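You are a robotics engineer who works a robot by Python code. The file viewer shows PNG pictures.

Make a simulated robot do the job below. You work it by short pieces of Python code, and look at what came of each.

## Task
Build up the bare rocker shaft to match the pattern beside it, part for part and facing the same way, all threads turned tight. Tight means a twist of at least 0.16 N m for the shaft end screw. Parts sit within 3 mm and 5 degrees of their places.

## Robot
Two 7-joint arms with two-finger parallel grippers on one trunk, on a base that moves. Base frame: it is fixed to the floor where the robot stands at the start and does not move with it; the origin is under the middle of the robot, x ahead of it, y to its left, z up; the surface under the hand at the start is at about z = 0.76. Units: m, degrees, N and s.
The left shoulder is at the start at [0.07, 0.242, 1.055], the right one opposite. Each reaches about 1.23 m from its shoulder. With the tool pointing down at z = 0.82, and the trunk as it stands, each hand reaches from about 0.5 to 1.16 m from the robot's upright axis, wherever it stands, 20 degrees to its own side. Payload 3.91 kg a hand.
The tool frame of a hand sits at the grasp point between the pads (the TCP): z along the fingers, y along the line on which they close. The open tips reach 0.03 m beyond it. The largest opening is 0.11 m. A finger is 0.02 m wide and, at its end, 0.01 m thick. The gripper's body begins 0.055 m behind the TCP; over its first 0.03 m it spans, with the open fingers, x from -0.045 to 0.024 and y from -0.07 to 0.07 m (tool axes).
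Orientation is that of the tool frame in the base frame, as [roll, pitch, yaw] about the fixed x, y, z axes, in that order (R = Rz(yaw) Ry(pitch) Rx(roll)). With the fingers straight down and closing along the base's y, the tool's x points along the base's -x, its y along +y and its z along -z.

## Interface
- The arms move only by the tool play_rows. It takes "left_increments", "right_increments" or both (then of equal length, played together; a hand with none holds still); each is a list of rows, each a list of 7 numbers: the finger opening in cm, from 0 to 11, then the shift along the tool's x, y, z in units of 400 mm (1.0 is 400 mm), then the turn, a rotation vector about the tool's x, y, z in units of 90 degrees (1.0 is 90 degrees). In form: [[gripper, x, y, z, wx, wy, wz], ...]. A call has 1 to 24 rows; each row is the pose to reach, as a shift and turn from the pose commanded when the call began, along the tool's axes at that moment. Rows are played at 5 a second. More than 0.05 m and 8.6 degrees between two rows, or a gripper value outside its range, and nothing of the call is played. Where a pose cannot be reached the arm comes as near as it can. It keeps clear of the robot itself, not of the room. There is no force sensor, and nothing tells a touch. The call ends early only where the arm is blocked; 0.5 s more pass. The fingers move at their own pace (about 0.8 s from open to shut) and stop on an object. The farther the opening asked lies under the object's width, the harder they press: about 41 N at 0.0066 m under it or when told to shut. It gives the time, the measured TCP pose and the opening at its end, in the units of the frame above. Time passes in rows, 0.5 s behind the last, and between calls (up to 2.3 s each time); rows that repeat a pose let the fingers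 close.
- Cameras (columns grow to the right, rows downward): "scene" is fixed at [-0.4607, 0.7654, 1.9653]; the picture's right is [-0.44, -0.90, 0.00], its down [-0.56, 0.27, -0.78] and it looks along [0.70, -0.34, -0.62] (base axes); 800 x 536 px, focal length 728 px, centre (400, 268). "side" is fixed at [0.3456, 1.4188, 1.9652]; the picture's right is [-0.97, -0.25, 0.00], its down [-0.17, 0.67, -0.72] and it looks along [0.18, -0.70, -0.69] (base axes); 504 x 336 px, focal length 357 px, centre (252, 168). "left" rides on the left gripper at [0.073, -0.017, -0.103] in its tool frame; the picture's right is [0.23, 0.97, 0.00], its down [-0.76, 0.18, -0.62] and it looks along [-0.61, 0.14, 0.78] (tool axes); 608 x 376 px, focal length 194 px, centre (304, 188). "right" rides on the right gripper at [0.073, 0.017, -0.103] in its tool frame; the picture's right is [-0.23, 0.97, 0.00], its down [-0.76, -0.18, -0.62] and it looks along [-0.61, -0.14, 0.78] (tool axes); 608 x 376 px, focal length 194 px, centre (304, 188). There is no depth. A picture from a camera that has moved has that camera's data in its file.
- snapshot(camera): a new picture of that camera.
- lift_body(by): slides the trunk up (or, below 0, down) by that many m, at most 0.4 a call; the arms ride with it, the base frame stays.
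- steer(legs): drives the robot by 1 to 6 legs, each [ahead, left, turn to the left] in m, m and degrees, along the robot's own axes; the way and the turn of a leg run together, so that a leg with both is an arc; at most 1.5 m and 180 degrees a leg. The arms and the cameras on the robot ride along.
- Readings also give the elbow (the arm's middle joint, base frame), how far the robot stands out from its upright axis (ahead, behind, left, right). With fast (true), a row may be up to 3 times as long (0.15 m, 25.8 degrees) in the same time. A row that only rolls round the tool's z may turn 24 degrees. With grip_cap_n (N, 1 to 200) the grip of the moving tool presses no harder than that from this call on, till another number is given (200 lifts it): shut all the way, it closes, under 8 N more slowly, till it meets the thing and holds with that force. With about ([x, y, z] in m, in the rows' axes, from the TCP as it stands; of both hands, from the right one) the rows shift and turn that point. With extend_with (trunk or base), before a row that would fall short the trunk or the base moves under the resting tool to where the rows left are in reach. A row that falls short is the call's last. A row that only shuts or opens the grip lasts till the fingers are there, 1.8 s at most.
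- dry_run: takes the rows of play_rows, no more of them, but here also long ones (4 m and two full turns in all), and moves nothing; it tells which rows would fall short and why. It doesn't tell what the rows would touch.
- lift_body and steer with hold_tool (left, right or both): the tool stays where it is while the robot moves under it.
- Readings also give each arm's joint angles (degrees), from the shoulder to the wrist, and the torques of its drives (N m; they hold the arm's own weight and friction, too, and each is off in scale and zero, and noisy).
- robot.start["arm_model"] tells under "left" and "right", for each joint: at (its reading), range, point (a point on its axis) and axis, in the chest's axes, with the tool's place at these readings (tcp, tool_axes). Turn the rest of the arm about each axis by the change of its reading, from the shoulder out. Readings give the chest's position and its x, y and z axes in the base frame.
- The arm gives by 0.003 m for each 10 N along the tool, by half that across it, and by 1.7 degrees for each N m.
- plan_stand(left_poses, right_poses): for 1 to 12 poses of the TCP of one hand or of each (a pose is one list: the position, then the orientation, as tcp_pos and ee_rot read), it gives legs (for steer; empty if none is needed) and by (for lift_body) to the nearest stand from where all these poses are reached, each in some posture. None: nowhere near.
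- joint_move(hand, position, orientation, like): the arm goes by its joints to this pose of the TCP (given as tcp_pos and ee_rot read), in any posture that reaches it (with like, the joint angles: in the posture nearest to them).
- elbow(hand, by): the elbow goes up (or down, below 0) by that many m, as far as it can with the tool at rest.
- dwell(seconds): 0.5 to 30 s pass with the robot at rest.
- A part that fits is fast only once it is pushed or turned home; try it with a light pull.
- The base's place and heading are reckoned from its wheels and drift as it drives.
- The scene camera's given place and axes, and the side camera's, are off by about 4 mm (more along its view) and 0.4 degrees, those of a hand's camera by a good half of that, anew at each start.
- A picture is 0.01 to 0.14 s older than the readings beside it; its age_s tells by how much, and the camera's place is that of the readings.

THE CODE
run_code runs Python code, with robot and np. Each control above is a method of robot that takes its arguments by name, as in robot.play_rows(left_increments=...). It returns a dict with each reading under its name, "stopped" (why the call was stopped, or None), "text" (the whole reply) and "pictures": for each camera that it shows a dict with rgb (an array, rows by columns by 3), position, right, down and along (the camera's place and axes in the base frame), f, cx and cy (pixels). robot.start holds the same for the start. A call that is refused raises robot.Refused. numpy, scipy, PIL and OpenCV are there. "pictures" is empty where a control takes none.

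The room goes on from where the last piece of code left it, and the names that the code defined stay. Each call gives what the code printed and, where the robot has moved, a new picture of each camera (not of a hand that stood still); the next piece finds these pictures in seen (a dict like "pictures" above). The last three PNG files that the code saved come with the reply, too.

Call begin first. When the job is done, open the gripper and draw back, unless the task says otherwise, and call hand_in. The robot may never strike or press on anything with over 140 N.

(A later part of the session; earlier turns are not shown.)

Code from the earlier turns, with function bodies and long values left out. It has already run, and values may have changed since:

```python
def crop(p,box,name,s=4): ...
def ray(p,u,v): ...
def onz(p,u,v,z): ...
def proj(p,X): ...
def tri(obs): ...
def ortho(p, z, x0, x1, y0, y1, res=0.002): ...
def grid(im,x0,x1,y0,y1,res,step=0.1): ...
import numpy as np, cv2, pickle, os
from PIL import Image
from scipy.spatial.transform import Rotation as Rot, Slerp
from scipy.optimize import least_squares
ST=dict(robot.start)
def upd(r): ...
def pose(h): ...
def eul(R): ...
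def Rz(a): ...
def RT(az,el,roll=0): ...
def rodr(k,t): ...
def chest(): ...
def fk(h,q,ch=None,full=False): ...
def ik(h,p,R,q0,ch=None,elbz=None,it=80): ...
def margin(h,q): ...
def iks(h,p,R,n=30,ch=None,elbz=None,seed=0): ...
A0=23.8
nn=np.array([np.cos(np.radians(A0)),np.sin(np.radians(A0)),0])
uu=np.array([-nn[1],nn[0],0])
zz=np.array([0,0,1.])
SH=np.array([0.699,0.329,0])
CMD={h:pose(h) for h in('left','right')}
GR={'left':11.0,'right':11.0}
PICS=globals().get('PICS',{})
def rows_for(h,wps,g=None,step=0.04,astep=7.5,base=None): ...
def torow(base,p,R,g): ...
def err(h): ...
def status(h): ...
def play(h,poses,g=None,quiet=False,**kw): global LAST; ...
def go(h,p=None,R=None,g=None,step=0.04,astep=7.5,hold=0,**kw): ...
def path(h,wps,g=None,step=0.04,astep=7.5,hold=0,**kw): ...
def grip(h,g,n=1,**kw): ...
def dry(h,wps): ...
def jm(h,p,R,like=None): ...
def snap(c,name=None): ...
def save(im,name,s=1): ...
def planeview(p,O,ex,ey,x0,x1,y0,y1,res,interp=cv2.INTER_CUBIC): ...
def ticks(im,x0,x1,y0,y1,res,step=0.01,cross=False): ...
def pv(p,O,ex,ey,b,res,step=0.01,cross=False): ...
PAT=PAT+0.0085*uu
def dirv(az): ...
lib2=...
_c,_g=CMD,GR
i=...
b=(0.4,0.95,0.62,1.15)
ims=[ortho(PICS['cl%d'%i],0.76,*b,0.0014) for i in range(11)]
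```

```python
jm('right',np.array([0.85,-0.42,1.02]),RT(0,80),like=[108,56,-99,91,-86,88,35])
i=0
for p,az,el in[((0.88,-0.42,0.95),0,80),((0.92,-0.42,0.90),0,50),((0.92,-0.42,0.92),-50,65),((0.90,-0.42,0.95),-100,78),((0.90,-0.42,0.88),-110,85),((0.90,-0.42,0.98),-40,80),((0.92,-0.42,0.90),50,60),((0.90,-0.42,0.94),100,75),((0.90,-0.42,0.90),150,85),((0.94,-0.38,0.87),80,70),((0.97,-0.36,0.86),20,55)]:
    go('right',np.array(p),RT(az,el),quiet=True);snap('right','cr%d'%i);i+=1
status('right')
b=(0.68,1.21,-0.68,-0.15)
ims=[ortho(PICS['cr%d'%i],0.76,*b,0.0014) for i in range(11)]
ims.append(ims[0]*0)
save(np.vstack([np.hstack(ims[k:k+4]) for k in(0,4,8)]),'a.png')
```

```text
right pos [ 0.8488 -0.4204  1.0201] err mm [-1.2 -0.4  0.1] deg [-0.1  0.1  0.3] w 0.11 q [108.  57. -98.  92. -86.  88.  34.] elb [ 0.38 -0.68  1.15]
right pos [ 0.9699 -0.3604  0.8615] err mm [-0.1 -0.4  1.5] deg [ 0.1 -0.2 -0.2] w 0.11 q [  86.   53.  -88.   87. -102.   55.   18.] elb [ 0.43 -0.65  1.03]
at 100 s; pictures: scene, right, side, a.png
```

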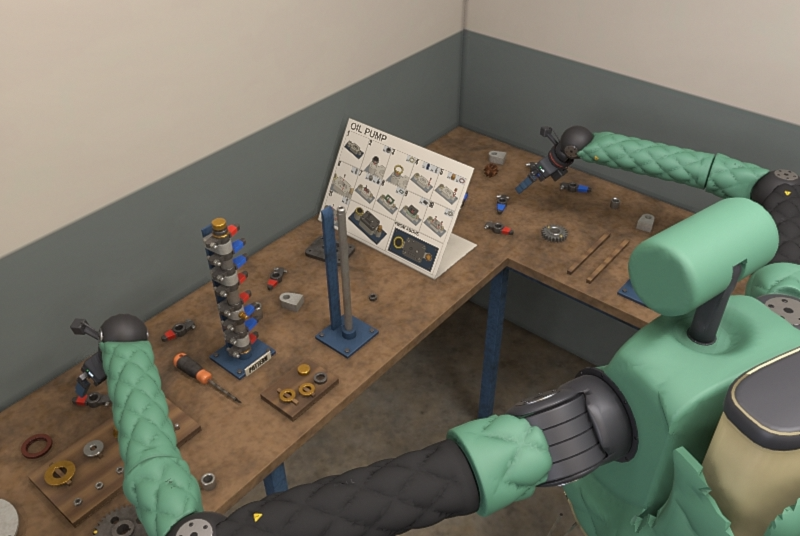

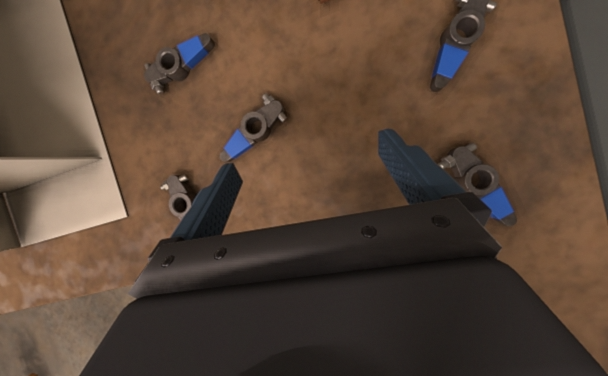

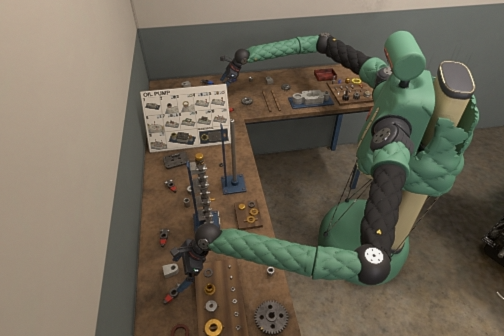

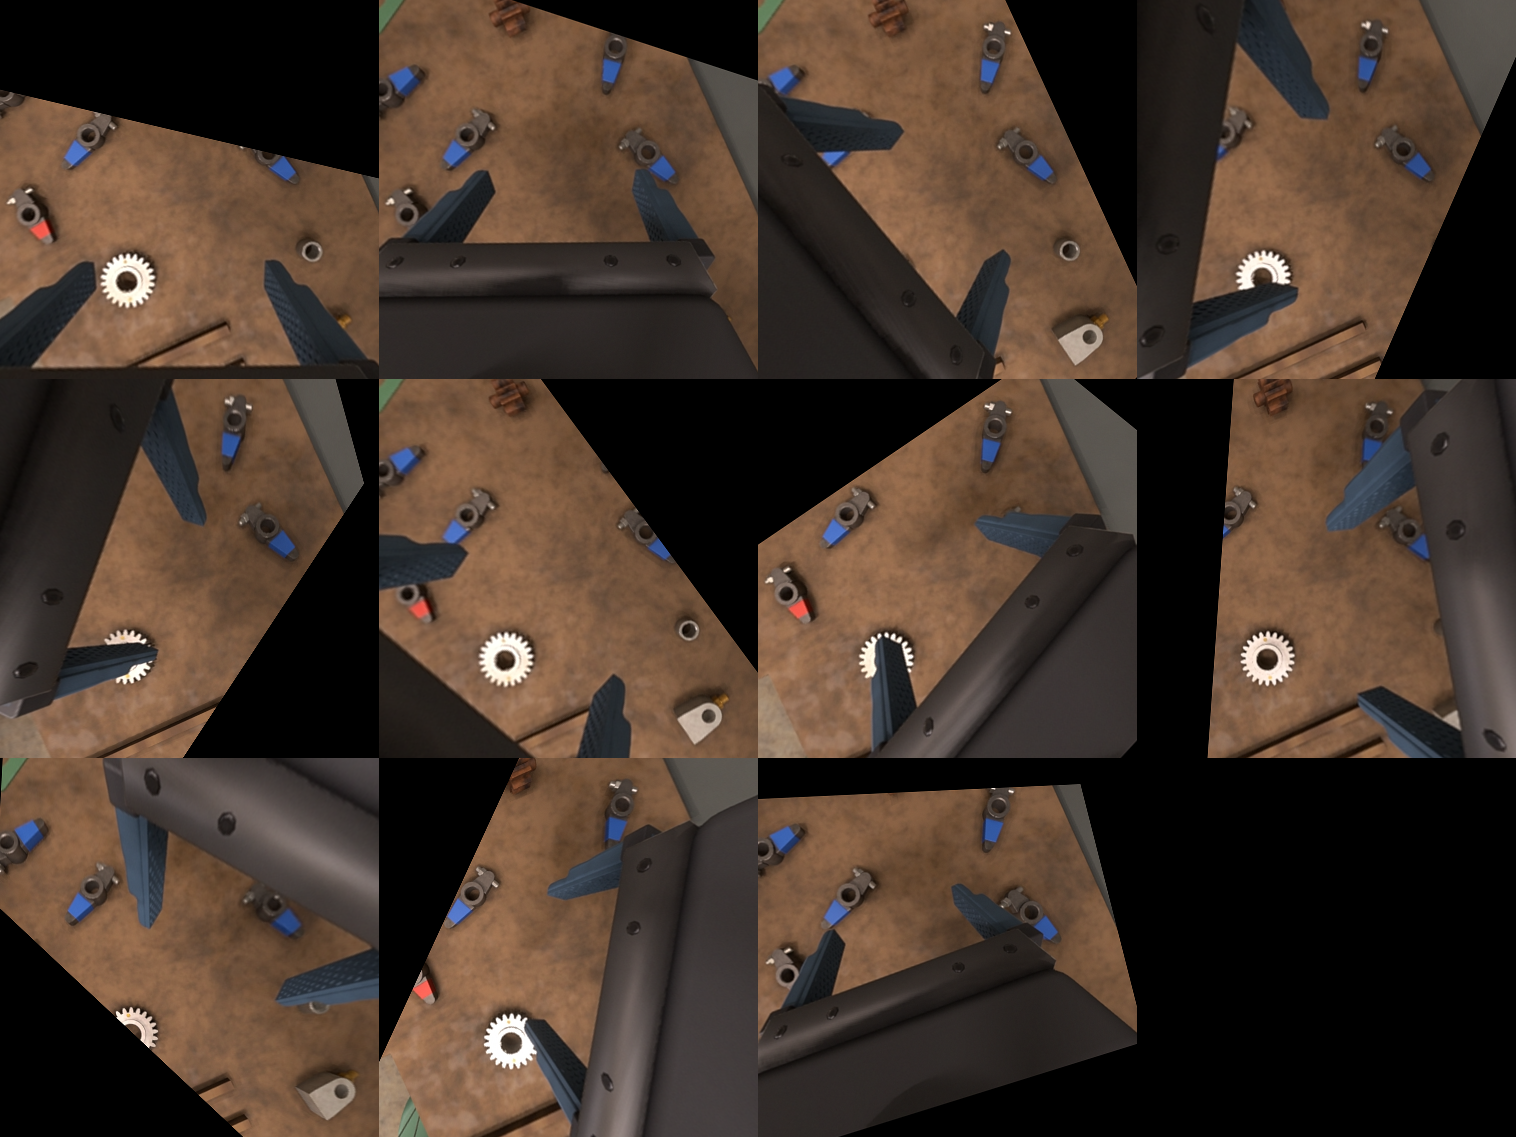

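```python
lib3=r'''
polyL=np.array([(0,376),(0,370),(100,255),(92,230),(116,192),(146,185),(188,140),(214,123),(236,125),(236,160),(210,200),(384,222),(362,180),(374,157),(391,159),(447,232),(461,235),(493,293),(565,376)])
def gmask(h):
    m=np.full((376,608),255,np.uint8);pl=polyL.copy()
    if h=='right':pl[:,0]=608-pl[:,0]
    cv2.fillPoly(m,[pl.astype(np.int32)],0)
    return cv2.erode(m,np.ones((9,9),np.uint8),borderValue=0)
def camT(p):
    return np.array(p['position']),np.stack([p['right'],p['down'],p['along']],1)
def woodmask(rgb):
    f=cv2.GaussianBlur(rgb,(0,0),1).astype(float)+1
    a=f[...,1]/f[...,0];b=f[...,2]/f[...,0]
    return ((a>0.6)&(a<0.79)&(b>0.38)&(b<0.66)&(f[...,0]>60))
def tracks(pics,b,z=0.76,res=0.001,hw=18,sr=10,step=20,excl=None,thr=0.8):
    G=[];M=[]
    for p in pics:
        im=ortho(p,z,*b,res);q=dict(p);q['rgb']=gmask(p['hand'])
        m=(ortho(q,z,*b,res)>250)&woodmask(im)
        m=cv2.erode(m.astype(np.uint8),np.ones((7,7),np.uint8))>0
        g=np.log(im.astype(np.float32).mean(2)+5);mf=m.astype(np.float32)
        lo=cv2.GaussianBlur(g*mf,(0,0),7)/(cv2.GaussianBlur(mf,(0,0),7)+1e-6)
        G.append(cv2.GaussianBlur((g-lo)*mf,(0,0),1.2));M.append(m)
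    H,W=G[0].shape;T=[];k=hw+sr
    for r in range(k,H-k,step):
        for c in range(k,W-k,step):
            X=np.array([b[1]-r*res,b[3]-c*res,z])
            if excl and excl(X):continue
            ok=[i for i in range(len(pics)) if M[i][r-hw-4:r+hw+5,c-hw-4:c+hw+5].mean()>0.97]
            if len(ok)<3:continue
            i0=min(ok,key=lambda i:(X-pics[i]['position'])@pics[i]['along'])
            t=G[i0][r-hw:r+hw+1,c-hw:c+hw+1];ob=[(i0,proj(pics[i0],X))]
            for i in ok:
                if i==i0:continue
                s=cv2.matchTemplate(G[i][r-k:r+k+1,c-k:c+k+1],t,cv2.TM_CCOEFF_NORMED)
                a,d=np.unravel_index(s.argmax(),s.shape)
                if s[a,d]<thr or min(a,d)==0 or max(a,d)==2*sr:continue
                gr=np.array([s[a+1,d]-s[a-1,d],s[a,d+1]-s[a,d-1]])/2
                hx=(s[a+1,d+1]+s[a-1,d-1]-s[a+1,d-1]-s[a-1,d+1])/4
                Hs=np.array([[s[a+1,d]+s[a-1,d]-2*s[a,d],hx],[hx,s[a,d+1]+s[a,d-1]-2*s[a,d]]])
                o=-np.linalg.solve(Hs,gr)
                if np.abs(o).max()>1:continue
                ob.append((i,proj(pics[i],X-res*np.array([a+o[0]-sr,d+o[1]-sr,0]))))
            if len(ob)>=3:T.append((X,ob))
    return T
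'''
open('lib3.py','w').write(lib3);exec(lib3)
def nomcam(p):
    t,R=p['tool'];c,C=camT(p);return R.T@(c-t),R.T@C
def BA(pics,T,use='tool',sp=0.0007,sa=0.1):
    n=len(pics);c0=np.mean([nomcam(p)[0] for p in pics],0);C0=Rot.from_matrix(np.array([nomcam(p)[1] for p in pics])).mean().as_matrix()
    I=np.array([i for X,ob in T for i,uv in ob]);UV=np.array([uv for X,ob in T for i,uv in ob]);K=np.array([k for k,(X,ob) in enumerate(T) for _ in ob])
    cnt=np.bincount(K);Xm=np.mean([X for X,ob in T],0)
    def f(x):
        dc=x[:3];dR=Rot.from_rotvec(x[3:6]).as_matrix();z0=x[6];e=x[11:].reshape(n,6)
        cs=[];Cs=[]
        for i,p in enumerate(pics):
            t,R=p[use];R=Rot.from_rotvec(e[i,3:]).as_matrix()@R
            cs.append(t+e[i,:3]+R@(c0+dc));Cs.append(R@dR@C0)
        cs=np.array(cs)[I];Cs=np.array(Cs)[I]
        xy=(UV-[304,188])/(194.2*(1+x[9]));xy=xy*(1+x[10]*(xy**2).sum(1))[:,None]
        d=np.einsum('nij,nj->ni',Cs,np.c_[xy,np.ones(len(xy))])
        nrm=np.array([x[7],x[8],1]);s=((np.array([Xm[0],Xm[1],z0])-cs)@nrm)/(d@nrm)
        W=(cs+d*s[:,None])[:,:2]
        m=np.stack([np.bincount(K,W[:,j])/cnt for j in(0,1)],1)
        r=(W-m[K])/s[:,None]*194/0.3
        r=r/np.sqrt(1+(r**2).sum(1,keepdims=True)/4)**0.5
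        return np.r_[r.ravel(),(e[:,:3]/sp).ravel(),(e[:,3:]/np.radians(sa)).ravel(),dc/0.003,x[3:6]/np.radians(0.4),x[7:9]/0.002,x[9]/0.01,x[10]/0.01]
    x0=np.zeros(11+6*n);x0[6]=0.76
    s=least_squares(f,x0,x_scale=0.001);x=s.x
    sd=np.sqrt(np.diag(np.linalg.inv(s.jac.T@s.jac)))
    print(use,'cost',round(s.cost),'n',len(I),'rms px',np.sqrt((s.fun[:2*len(I)]**2).mean())*0.3,'c0',c0)
    print(' dc',x[:3]*1000,sd[:3]*1000,'dR',np.degrees(x[3:6]),np.degrees(sd[3:6]),'z',x[6],sd[6],'tilt',x[7:9],'f,k',x[9:11])
    e=x[11:].reshape(n,6);print(' pose rms',e[:,:3].std(0)*1000,np.degrees(e[:,3:].std(0)))
    return c0+x[:3],Rot.from_rotvec(x[3:6]).as_matrix()@C0,x
pr=[PICS['cr%d'%i] for i in range(11)];pl=[PICS['cl%d'%i] for i in range(11)]
Tr=tracks(pr,(0.68,1.21,-0.68,-0.15));print(len(Tr))
def exl(X):
    n_,u_=(X-SH)@nn,(X-SH)@uu
    return -0.01<n_<0.21 and 0.38<u_<0.78
Tl=tracks(pl,(0.35,1.0,0.55,1.2),excl=exl);print(len(Tl))
CAL={}
for h,pp,T in(('right',pr,Tr),('left',pl,Tl)):
    BA(pp,T,'cmd');CAL[h]=BA(pp,T,'tool')
```

```text
222
102
cmd cost 118 n 1102 rms px 0.0801973723429962 c0 [ 0.0736  0.0166 -0.103 ]
 dc [ 1.7286 -0.1248 -1.6385] [0.6339 0.3361 1.169 ] dR [-0.0907 -0.134   0.0741] [0.0578 0.0487 0.1577] z 0.7631639186815301 0.0015806611833521467 tilt [-0.0021 -0.0007] f,k [ 0.0018 -0.001 ]
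 pose rms [0.658  0.5126 0.714 ] [0.0684 0.1239 0.1575]
tool cost 91 n 1102 rms px 0.07935855391223574 c0 [ 0.0736  0.0166 -0.103 ]
 dc [ 1.671  -0.3202 -0.2225] [0.6332 0.3351 1.1707] dR [-0.1456 -0.1265 -0.0306] [0.0578 0.0486 0.1578] z 0.7612708728719951 0.0015869814582015378 tilt [0.0002 0.0007] f,k [ 0.     -0.0001]
 pose rms [0.5166 0.5555 0.4796] [0.0245 0.0489 0.0656]
cmd cost 52 n 387 rms px 0.08842459829009545 c0 [ 0.0729 -0.0176 -0.102 ]
 dc [ 1.0366 -0.6434 -0.4174] [0.9353 0.3962 1.3933] dR [-0.11   -0.0419 -0.159 ] [0.0678 0.0747 0.1767] z 0.7607335304613365 0.0016226410301756727 tilt [-0.0013 -0.0001] f,k [0.0004 0.    ]
 pose rms [0.3356 0.405  0.3936] [0.0623 0.059  0.1291]
tool cost 40 n 387 rms px 0.08474449843646202 c0 [ 0.0729 -0.0176 -0.102 ]
 dc [ 1.5484 -0.8462 -0.3328] [0.9364 0.3956 1.39  ] dR [-0.1339 -0.0752 -0.0445] [0.0676 0.0743 0.1759] z 0.7585981281886077 0.0016190084469380982 tilt [ 0.0004 -0.0006] f,k [-0.0009 -0.0004]
 pose rms [0.58   0.2819 0.3608] [0.0304 0.0355 0.0506]
at 100 s; pictures: none, as the robot has not moved
```

```python
import inspect
lib4=r'''
def calib(p):
    h=p['hand'];t,R=p['tool'];tc,Rc=p['cmd']
    if np.linalg.norm(t-tc)<0.003: t=0.6*t+0.4*tc
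    c,C=CAL[h][0],CAL[h][1]
    p['t']=t;p['R']=R
    p['position']=t+R@c;M=R@C
    p['right'],p['down'],p['along']=M[:,0],M[:,1],M[:,2]
    return p
def snap(c,name=None):
    r=robot.snapshot(camera=c);upd(r);p=r['pictures'][c]
    if c in('left','right'):
        p['tool']=pose(c);p['cmd']=CMD[c];p['hand']=c;p['w']=ST[c+'_grip_width'];calib(p)
    if name:PICS[name]=p
    return p
ex=np.array([1.,0,0]);ey=np.array([0,1.,0])
def top(p,X,half=0.06,res=0.0003,az=0,cross=False):
    # view from above, picture up = azimuth az
    d=dirv(az);r=dirv(az-90)
    return pv(p,np.array(X,float),r,d,(-half,half,-half,half),res,0.01,cross)
def samp(p,W,ch=None):
    uv=proj(p,W.reshape(-1,3)).astype(np.float32)
    if 'f32' not in p: p['f32']=p['rgb'].astype(np.float32)
    from scipy.ndimage import map_coordinates
    out=np.stack([map_coordinates(p['f32'][...,k],[uv[:,1]-0.5,uv[:,0]-0.5],order=1,mode='nearest') for k in range(3)],-1)
    return out.reshape(W.shape[:-1]+(3,))
'''
open('lib4.py','w').write(lib4);exec(lib4)
CAL['right']=(CAL['right'][0]+np.array([0,0,0.0008]),CAL['right'][1]);CAL['left']=(CAL['left'][0]+np.array([0,0,-0.0008]),CAL['left'][1])
for k,p in PICS.items(): calib(p)
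pickle.dump(CAL,open('cal.pkl','wb'))
ims=[top(PICS['cr10'],(1.035,-0.30,0.778),0.06,0.00024),top(PICS['cr2'],(0.738,-0.606,0.787),0.06,0.00024),top(PICS['cr2'],(0.862,-0.587,0.782),0.06,0.00024),
     top(PICS['cl10'],(0.765,0.905,0.778),0.06,0.00024),top(PICS['cl10'],(0.805,0.815,0.787),0.06,0.00024),top(PICS['cl9'],(0.44,0.715,0.782),0.06,0.00024)]
save(np.vstack([np.hstack(ims[:3]),np.hstack(ims[3:])]),'a.png')
```

```text
at 100 s; pictures: a.png
```

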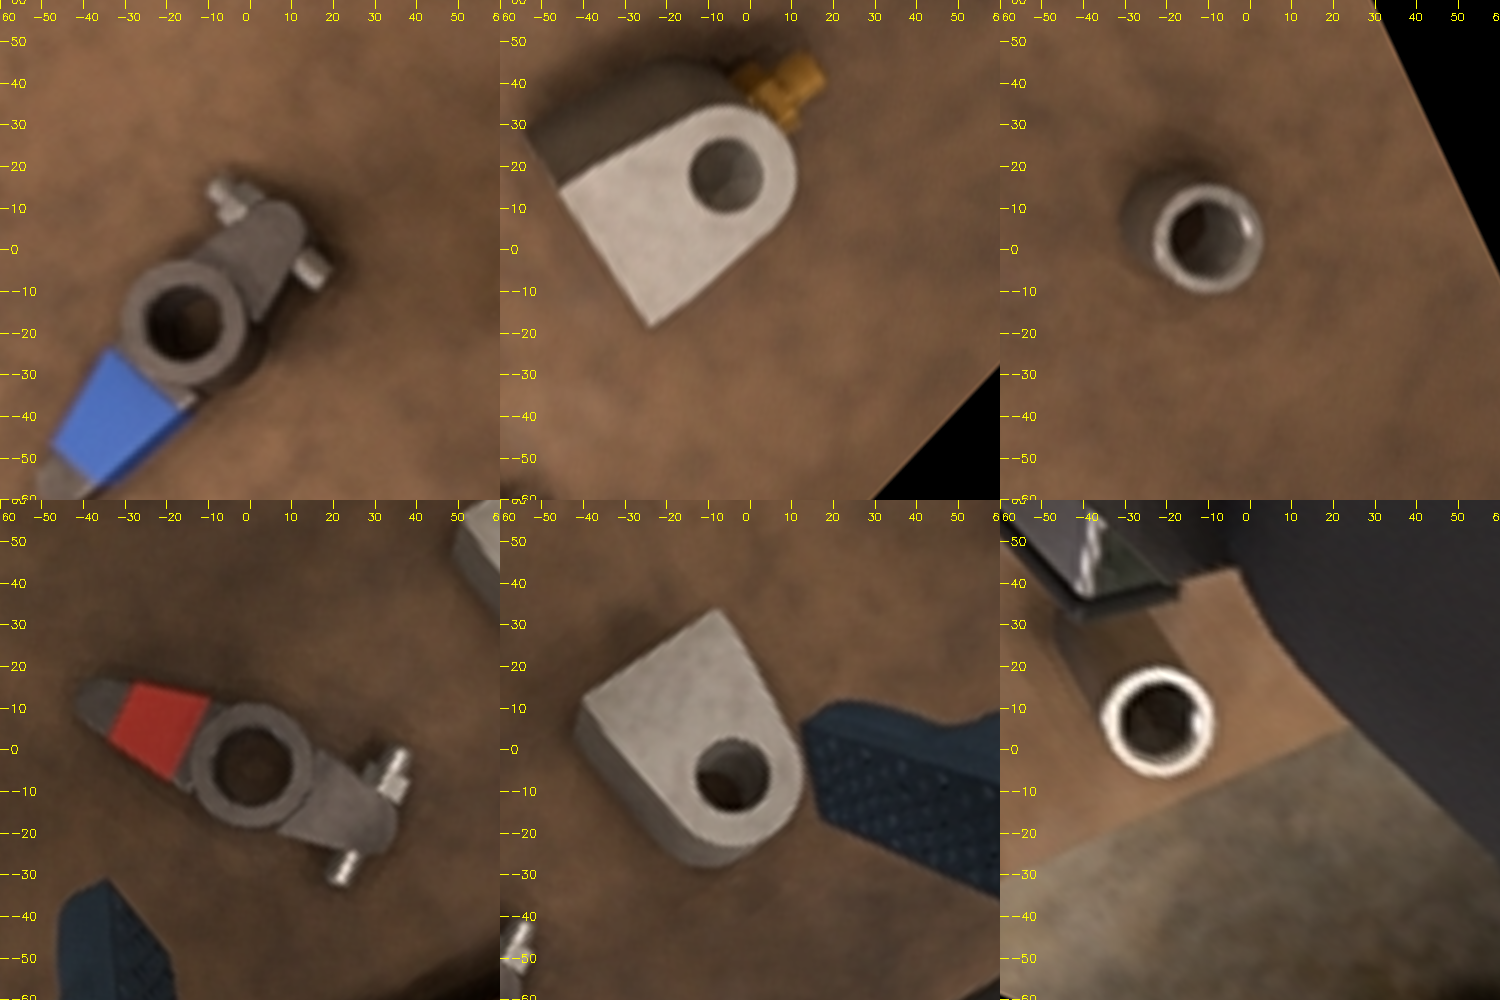

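```python
SH=np.array([0.695,0.335,0])
for h,p,R in [('right',SH-0.02*uu+1.17*zz,RT(A0+90,30)),('right',SH-0.02*uu+0.81*zz,RT(A0+90,30)),('right',SH-0.02*nn+1.17*zz,RT(A0,30)),('right',SH-0.02*nn+0.83*zz,RT(A0,30)),('left',SH-0.1*dirv(A0-55)+1.1*zz,RT(A0-55,0)),('left',SH-0.1*dirv(A0-55)+0.84*zz,RT(A0-55,5))]:
    print(h,p)
    for o in iks(h,p,R,elbz=1.12)[:3]: print('  ',np.round(o[0]),np.round(o[1],2),round(o[2]))
go('right',np.array([0.88,-0.38,1.2]),RT(20,45))
r=dry('right',[(np.array([0.72,-0.05,1.22]),RT(80,35)),(SH-0.06*uu+1.2*zz,RT(A0+90,30)),(SH-0.06*uu+0.83*zz,RT(A0+90,30))])
```

```text
right [0.7031 0.3167 1.17  ]
   [ 96.   8. -75.  81. -47.  60. -44.] [ 0.61 -0.28  1.12] 31
   [ 96.   8. -75.  81. 133. -60. 136.] [ 0.61 -0.28  1.12] 31
   [ 128.    4. -120.   81. -163.  -50.   95.] [ 0.51 -0.25  1.37] 1
right [0.7031 0.3167 0.81  ]
   [  99.    5. -119.   84.   -2.   35.  -94.] [ 0.61 -0.26  1.12] 28
   [  94.    7. -112.   84.  163.  -36.   96.] [ 0.61 -0.28  1.07] 1
   [ 105.    1. -128.   84. -163.  -36.   72.] [ 0.6  -0.22  1.17] 1
right [0.6767 0.3269 1.17  ]
   [  96.    0.  -72.  102. -139.   90.   71.] [ 0.61 -0.21  1.12] 23
   [  96.    0.  -72.  102.   41.  -90. -109.] [ 0.61 -0.21  1.12] 23
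right [0.6767 0.3269 0.83  ]
   [  99.   -2. -112.  105.   28.  -71.  -74.] [ 0.61 -0.19  1.12] 21
   [  99.   -2. -112.  105. -152.   71.  106.] [ 0.61 -0.19  1.12] 12
left [0.6095 0.3868 1.1   ]
   [ 47. 100. -44. 137. -11.  -9. -72.] [0.04 0.78 1.12] 7
   [ -65.   83.   73.  137. -139.   12.   52.] [0.05 0.78 1.03] 1
left [0.6095 0.3868 0.84  ]
   [-21. 100. -12. 132. -72. -30. -29.] [0.14 0.77 1.12] 12
   [ 11.  92. -40. 132. -70. -22. -35.] [0.1  0.78 1.06] 12
   [-54.  87.  28. 132. -66. -17. -41.] [0.08 0.78 1.02] 12
right pos [ 0.8807 -0.3789  1.2008] err mm [0.7 1.1 0.8] deg [-0.3  0.1 -0. ] w 0.11 q [104.  59. -78.  95. -94.  70.  19.] elb [ 0.37 -0.69  1.14]
every row is in reach
at 102 s; pictures: scene, right, side
```

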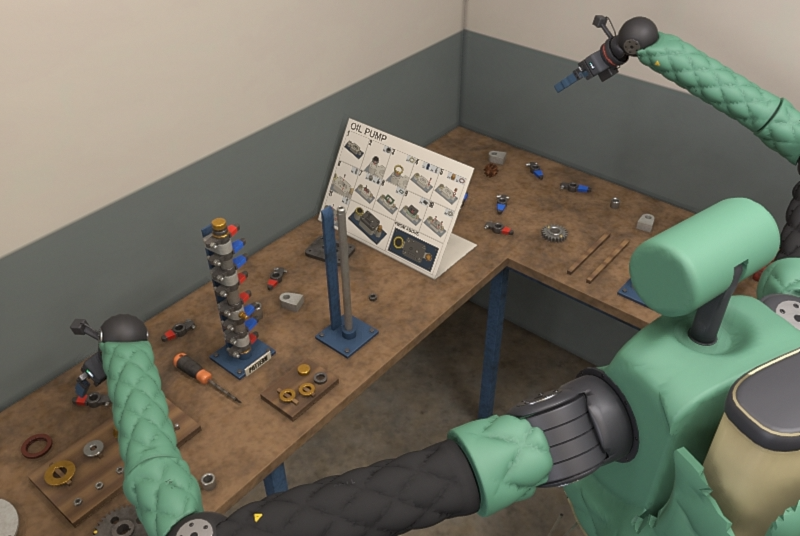

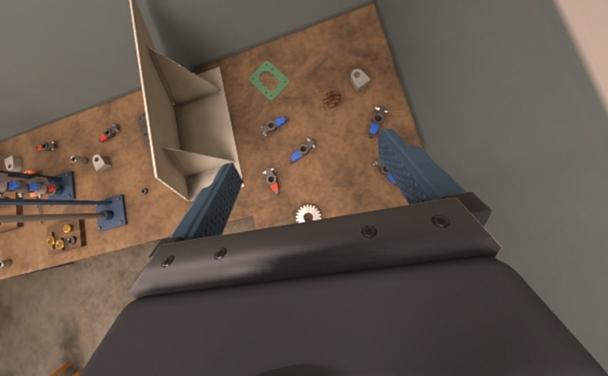

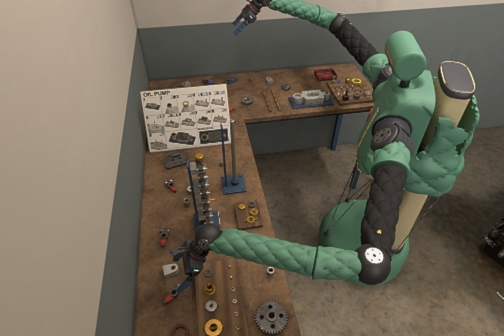

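```python
path('right',[(np.array([0.72,-0.05,1.22]),RT(80,35)),(SH-0.03*uu+1.19*zz,RT(A0+90,30))])
snap('right','s0')
go('left',np.array([0.60,0.80,1.0]),RT(10,40))
go('left',np.array([0.56,0.55,1.08]),RT(A0-55,10))
go('left',SH-0.12*dirv(A0-60)+1.10*zz,RT(A0-60,0))
snap('left','s1')
save(PICS['s0'],'a.png',2);save(PICS['s1'],'b.png',2)
```

```text
right pos [0.7064 0.3071 1.1908] err mm [-0.7 -0.5  0.8] deg [-0.  -0.   0.2] w 0.11 q [ 92.   8. -65.  83. -56.  66. -39.] elb [ 0.61 -0.28  1.08]
left pos [0.6002 0.8006 1.0006] err mm [0.2 0.6 0.6] deg [-0.1  0.4  0.1] w 0.1099 q [ 43. 114. -50. 111. -93.  31.  23.] elb [-0.04  0.75  1.21]
left pos [0.5584 0.5502 1.0802] err mm [-1.6  0.2  0.2] deg [-0.3 -0.1 -0.2] w 0.1099 q [ 89. 111. -81. 129. -44.  20. -41.] elb [-0.09  0.76  1.07]
left pos [0.5971 0.4075 1.0983] err mm [-1.1  1.6 -1.7] deg [-0.4 -0.  -0.1] w 0.1099 q [ 70. 101. -66. 136. -63.   0. -22.] elb [0.01 0.78 1.09]
at 112 s; pictures: scene, right, left, side, a.png, b.png
```

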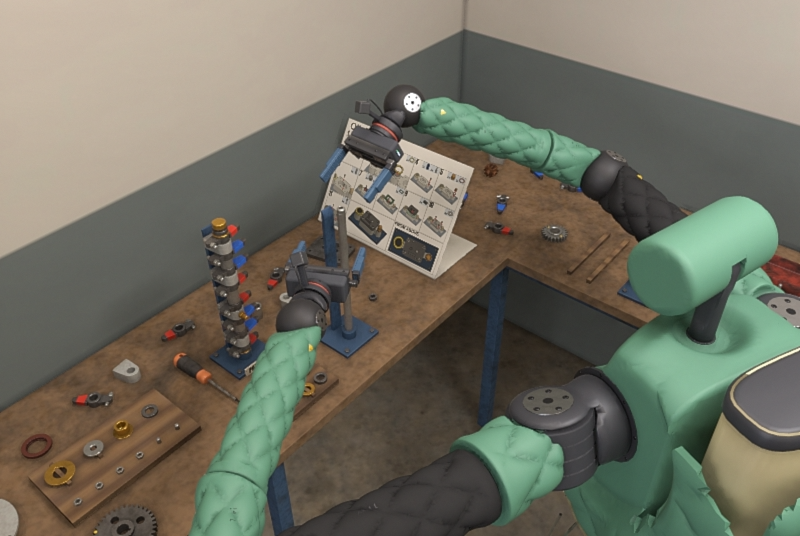

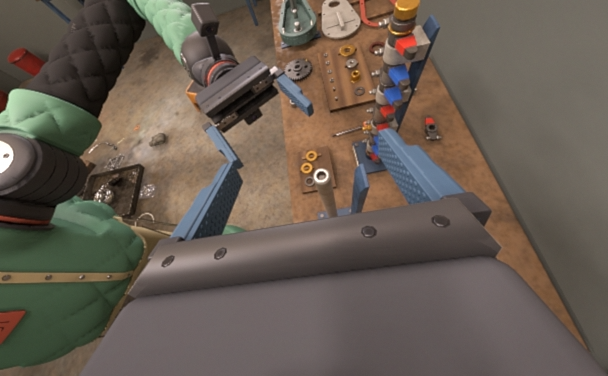

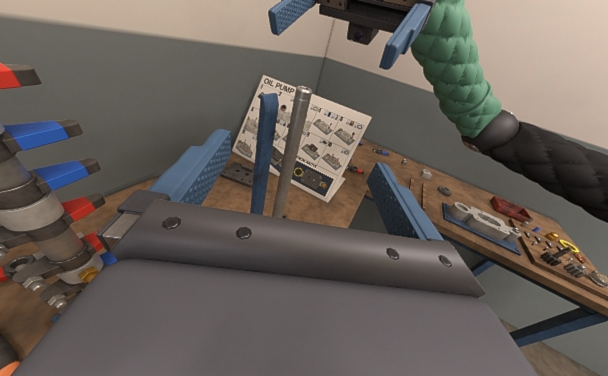

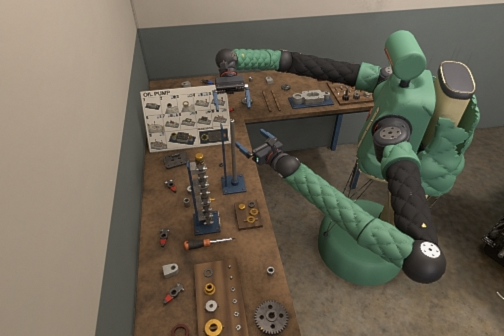

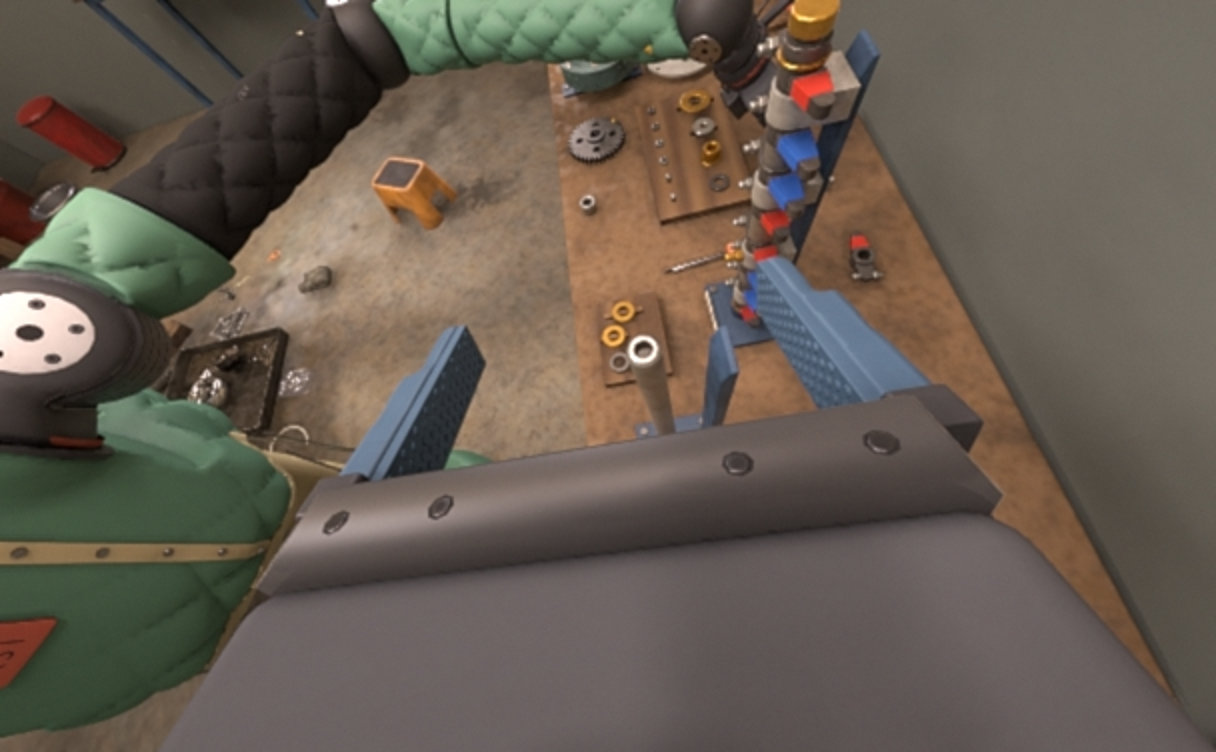

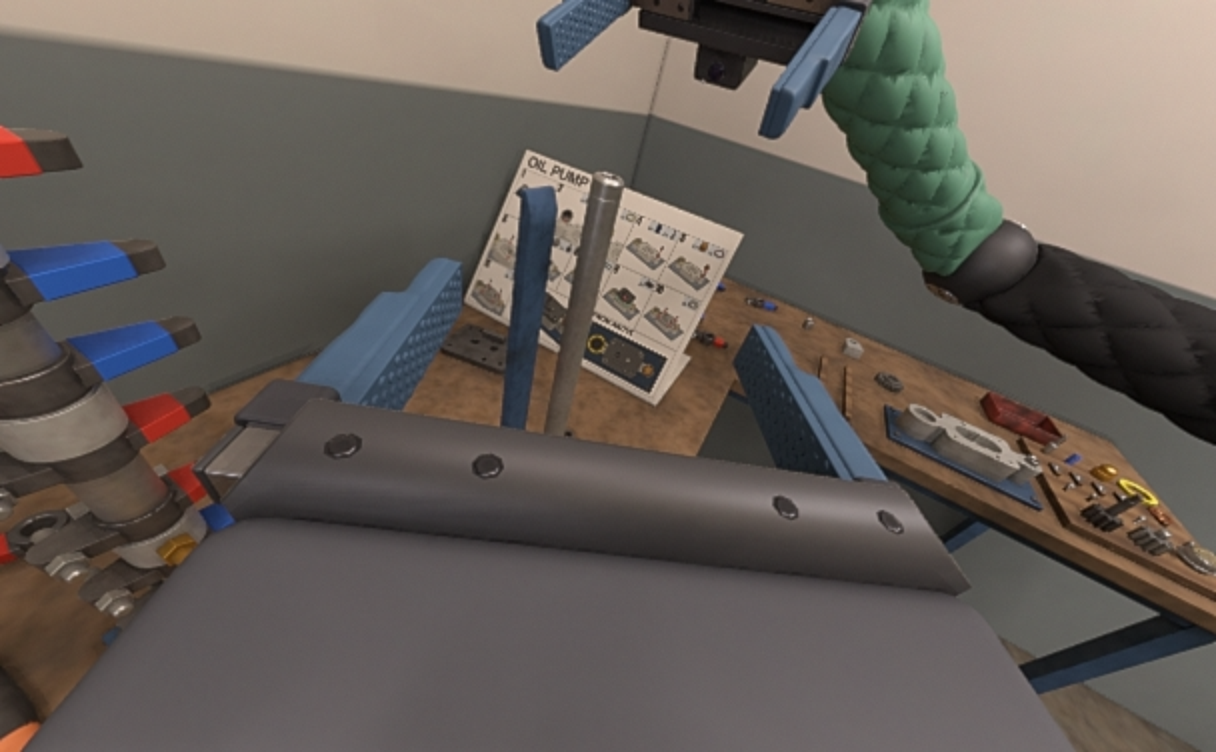

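```python
X,e=tri([(PICS['s0'],643.5/2,349.5/2),(PICS['s1'],608/2,179.5/2)]);print(X,e)
SH=np.array([X[0],X[1],0]);ZT=X[2]
go('left',SH-0.085*dirv(A0-60)+1.09*zz,RT(A0-60,0));snap('left','s3')
go('right',SH-0.015*uu+1.165*zz,RT(A0+90,30));snap('right','s2');snap('left','s4')
d=dirv(A0-60-90)
ims=[top(PICS['s2'],SH+ZT*zz,0.05,0.000125,az=A0),pv(PICS['s4'],SH,d,zz,(-0.05,0.05,1.07,1.17),0.000125)]
save(np.hstack(ims),'a.png')
```

```text
[0.7014 0.34   1.128 ] [array([-0.3529,  0.2662]), array([-0.384 , -0.1828])]
left pos [0.6331 0.389  1.088 ] err mm [ 0.2 -1.2 -2. ] deg [-0.1  0.  -0.3] w 0.1099 q [ 37.  98. -35. 134. -51.  -4. -33.] elb [0.06 0.78 1.12]
right pos [0.7093 0.3258 1.1634] err mm [ 1.8 -0.5 -1.6] deg [-0.1  0.   0.3] w 0.11 q [ 90.   6. -67.  82. -56.  64. -40.] elb [ 0.61 -0.27  1.07]
at 114 s; pictures: scene, right, left, side, a.png
```

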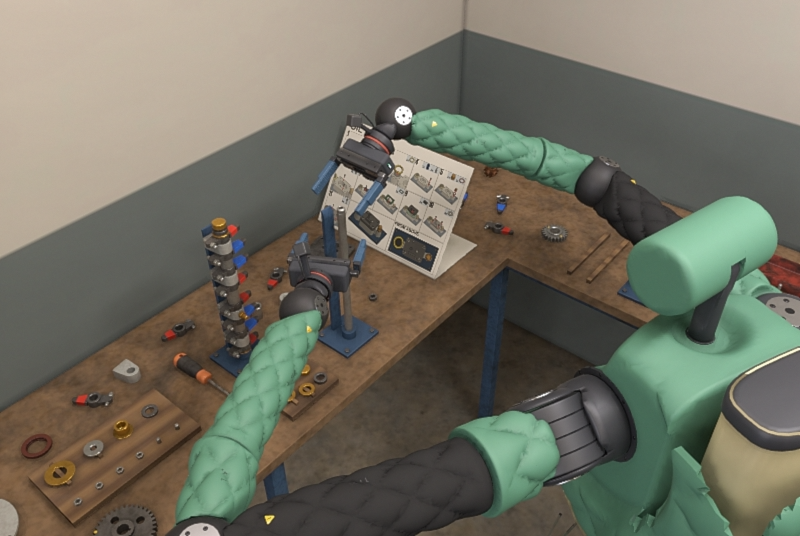

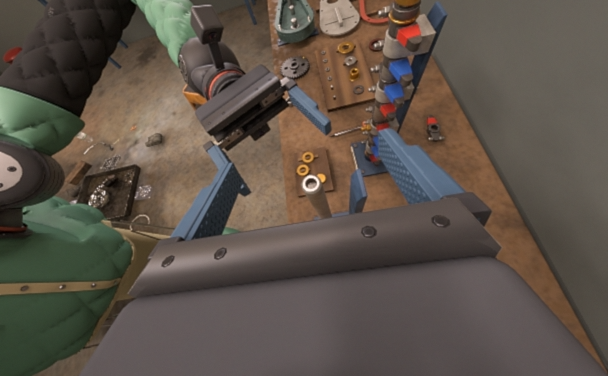

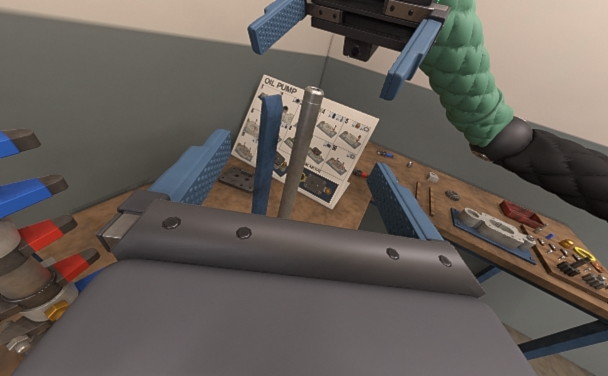

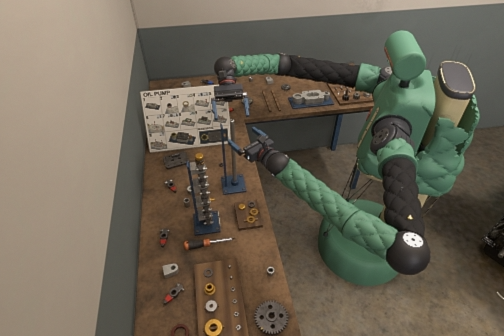

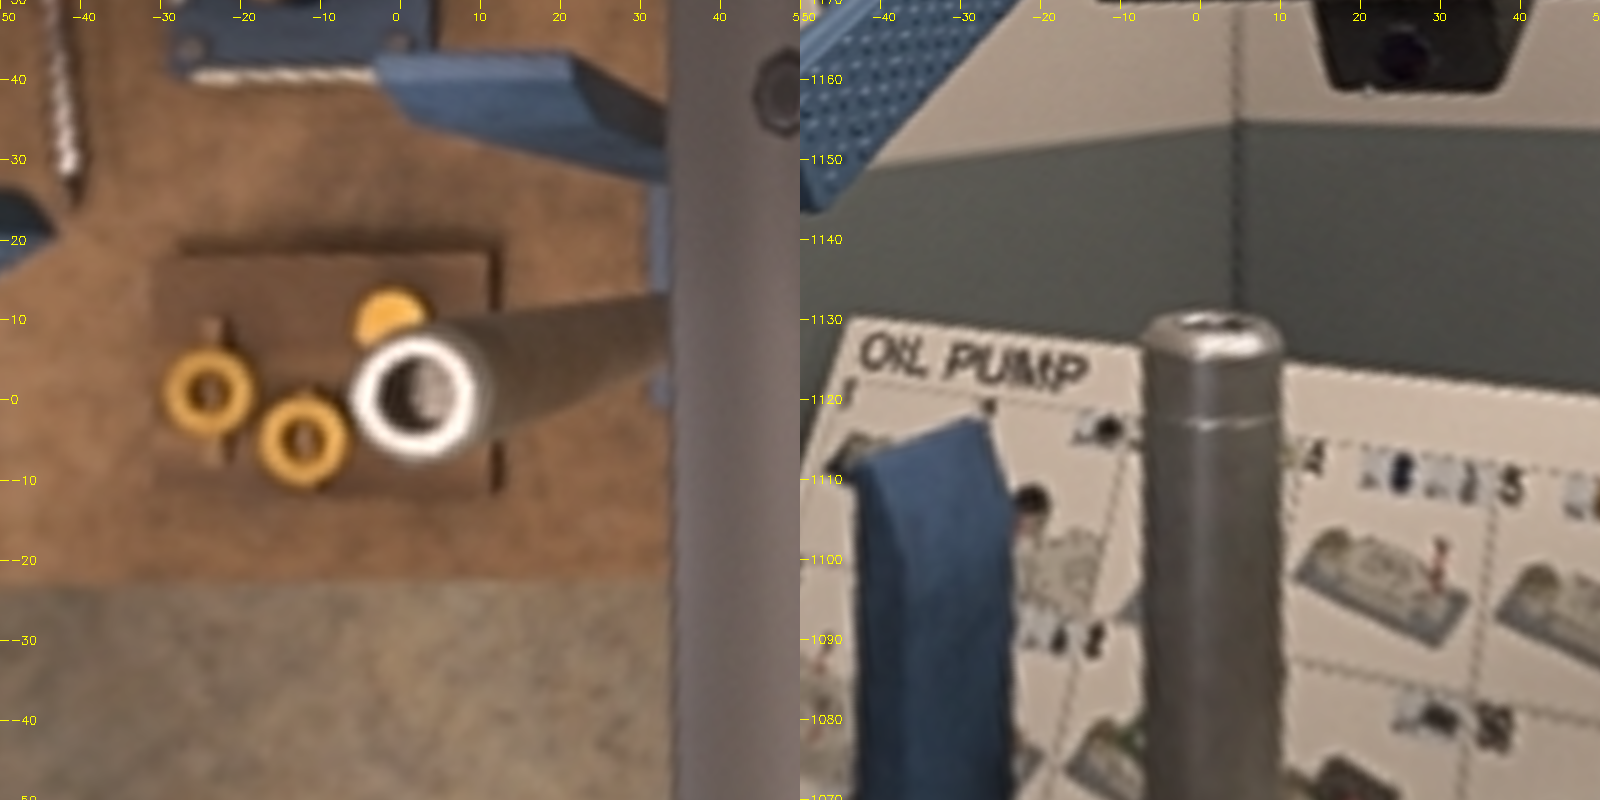

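```python
lib5=r'''
def zoom(p,c,half,s,lines=(),pts=()):
    u0,v0=int(round(c[0]-half)),int(round(c[1]-half));n=int(2*half)
    im=np.array(Image.fromarray(p['rgb']).crop((u0,v0,u0+n,v0+n)).resize((n*s,n*s),Image.BICUBIC))
    for L,col in lines:
        uv=(proj(p,np.array(L))-[u0,v0])*s-0.5
        cv2.polylines(im,[np.round(uv*16).astype(np.int32)],False,col,1,cv2.LINE_AA,4)
    for X,col in pts:
        uv=(proj(p,np.array(X))-[u0,v0])*s-0.5
        cv2.drawMarker(im,(int(round(uv[0])),int(round(uv[1]))),col,cv2.MARKER_CROSS,7,1)
    return im
def circ(X,r,n=48):
    a=np.linspace(0,2*np.pi,n+1);return np.array(X)+r*np.stack([np.cos(a),np.sin(a),0*a],1)
def fingers(t,R,w):
    L=[]
    for s in(1,-1):
        a,b=s*w/2,s*(w/2+0.01)
        L.append([t+R@np.array(v) for v in[(0.01,a,-0.03),(0.01,a,0.03),(-0.01,a,0.03),(-0.01,a,-0.03)]])
        L.append([t+R@np.array(v) for v in[(0.01,a,0.03),(0.01,b,0.03),(-0.01,b,0.03),(-0.01,a,0.03)]])
    return [(l,(0,255,0)) for l in L]
'''
open('lib5.py','w').write(lib5);exec(lib5)
a,b=PICS['s2'],PICS['s4']
F=fingers(a['t'],a['R'],0.11);FL=fingers(b['t'],b['R'],0.11)
ims=[zoom(a,(225,185),40,5,F),zoom(a,(400,155),40,5,F),zoom(b,(272,32),40,5,F),zoom(b,(400,70),40,5,F)]
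ims2=[zoom(b,(215,155),40,5,FL),zoom(b,(385,185),40,5,FL),zoom(a,(315,115),40,5,FL),zoom(a,(230,175),40,5,FL)]
save(np.vstack([np.hstack(ims),np.hstack(ims2)]),'a.png')
save(np.hstack([top(PICS['pt1'],SH+0.768*zz,0.09,0.0003,az=A0,cross=True),top(PICS['l2'],PAT+0.768*zz,0.09,0.0003,az=A0,cross=True)]),'b.png')
```

```text
at 114 s; pictures: a.png, b.png
```

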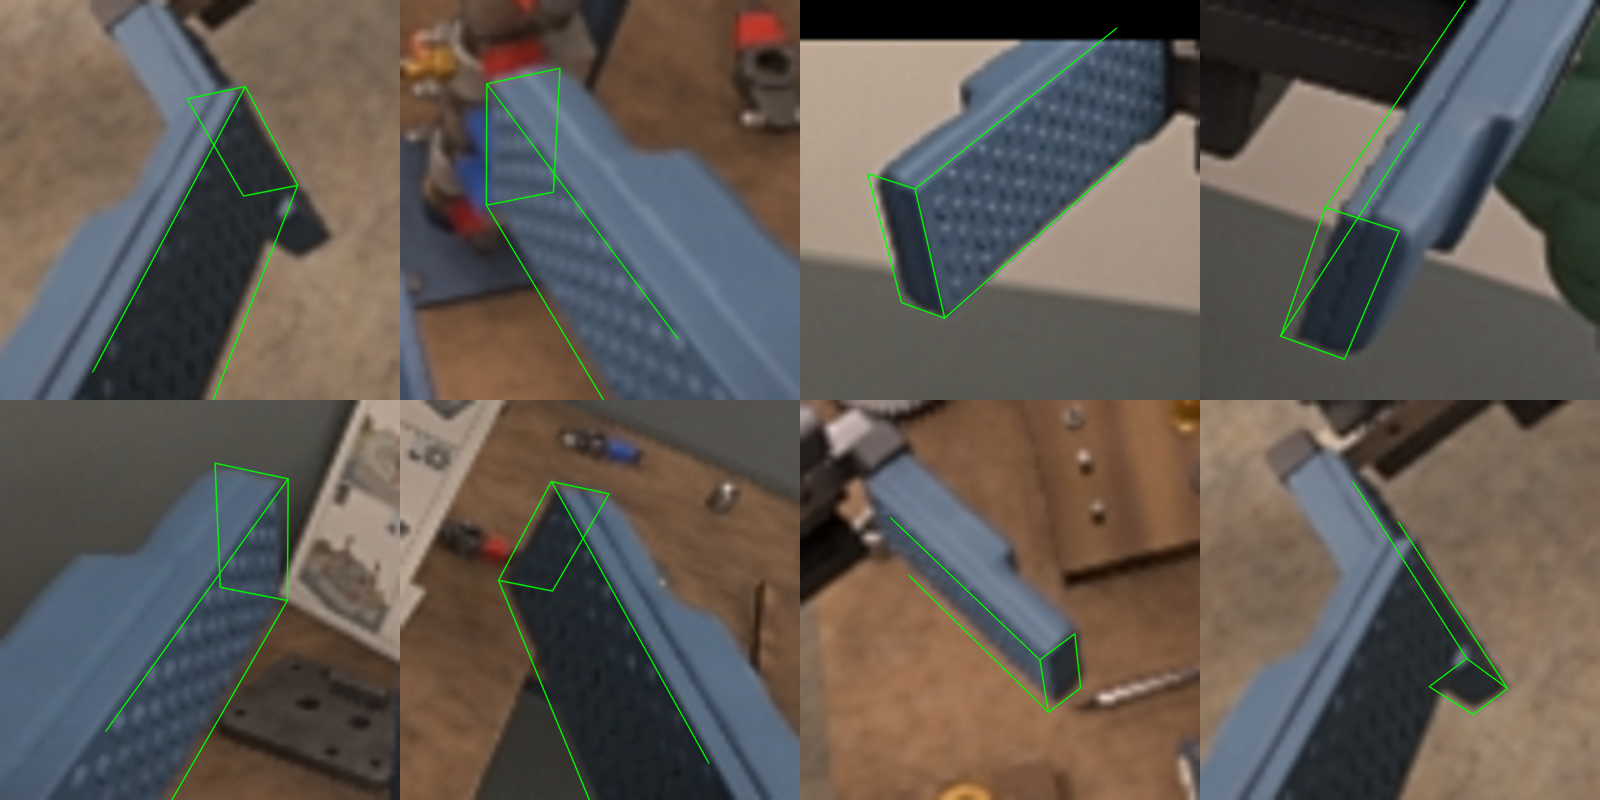

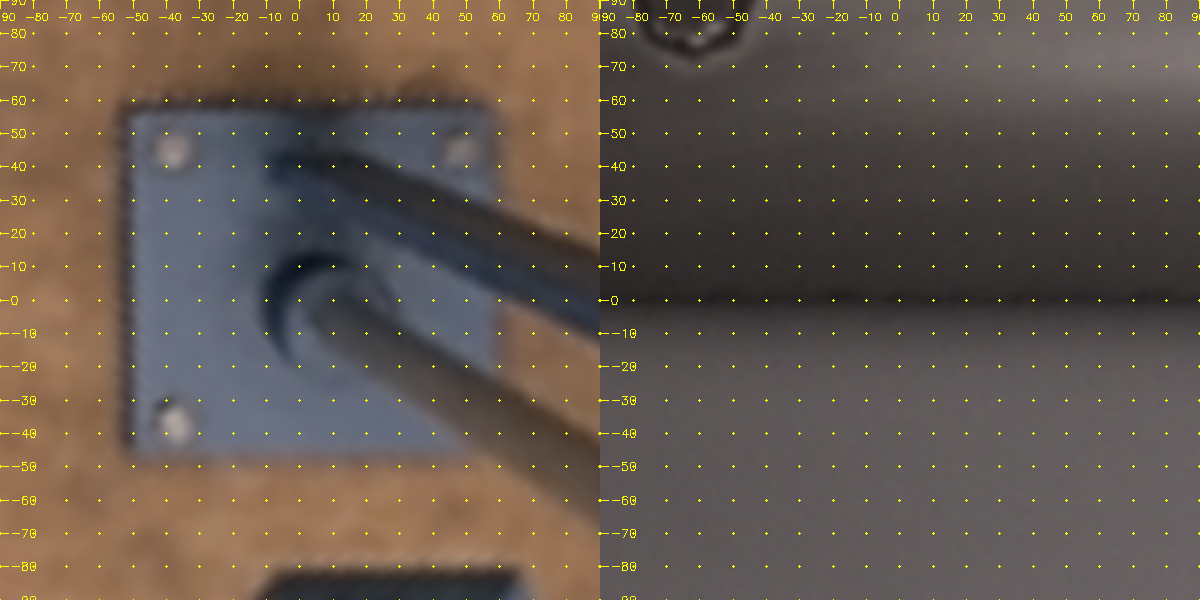

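```python
def B(n,u,z): return SH+n*nn+u*uu+z*zz
def toB(X):
    d=np.array(X)-SH;return np.array([d@nn,d@uu,d[2]])
go('right',B(-0.02,-0.12,1.19))
go('left',B(-0.14,0.15,1.0),RT(A0-20,25))
go('left',B(-0.07,0.16,0.86),RT(A0,40));snap('left','t0')
go('left',B(-0.10,0.16,0.84),RT(A0,20));snap('left','t1')
save(np.hstack([top(PICS[k],B(-0.04,0.16,0.78),0.08,0.0002,az=A0) for k in('t0','t1')]),'a.png')
save(PICS['t1'],'b.png',2)
```

```text
right pos [0.7331 0.2232 1.1907] err mm [1.5 1.  0.7] deg [0.2 0.1 0.1] w 0.11 q [ 90.  14. -63.  85. -53.  70. -41.] elb [ 0.6  -0.34  1.07]
SHORT [('left hand out of reach, approached as far as the arm can', 'row 4 (row 4: joint 4 at its end (1 is at the shoulder); short by 0.016 m and 5.0 degrees)')]
left pos [0.5774 0.4048 1.0473] err mm [0. 0. 0.] deg [0. 0. 0.] w 0.1099 q [ 15. 122. -26. 145. -24. -27. -43.] elb [0.03 0.71 1.33]
Traceback (most recent call last):
  File "code21", line 6, in <module>
    go('left',B(-0.14,0.15,1.0),RT(A0-20,25))
    ~~^^^^^^^^^^^^^^^^^^^^^^^^^^^^^^^^^^^^^^^
RuntimeError: short
at 117 s; pictures: scene, right, left, side
```

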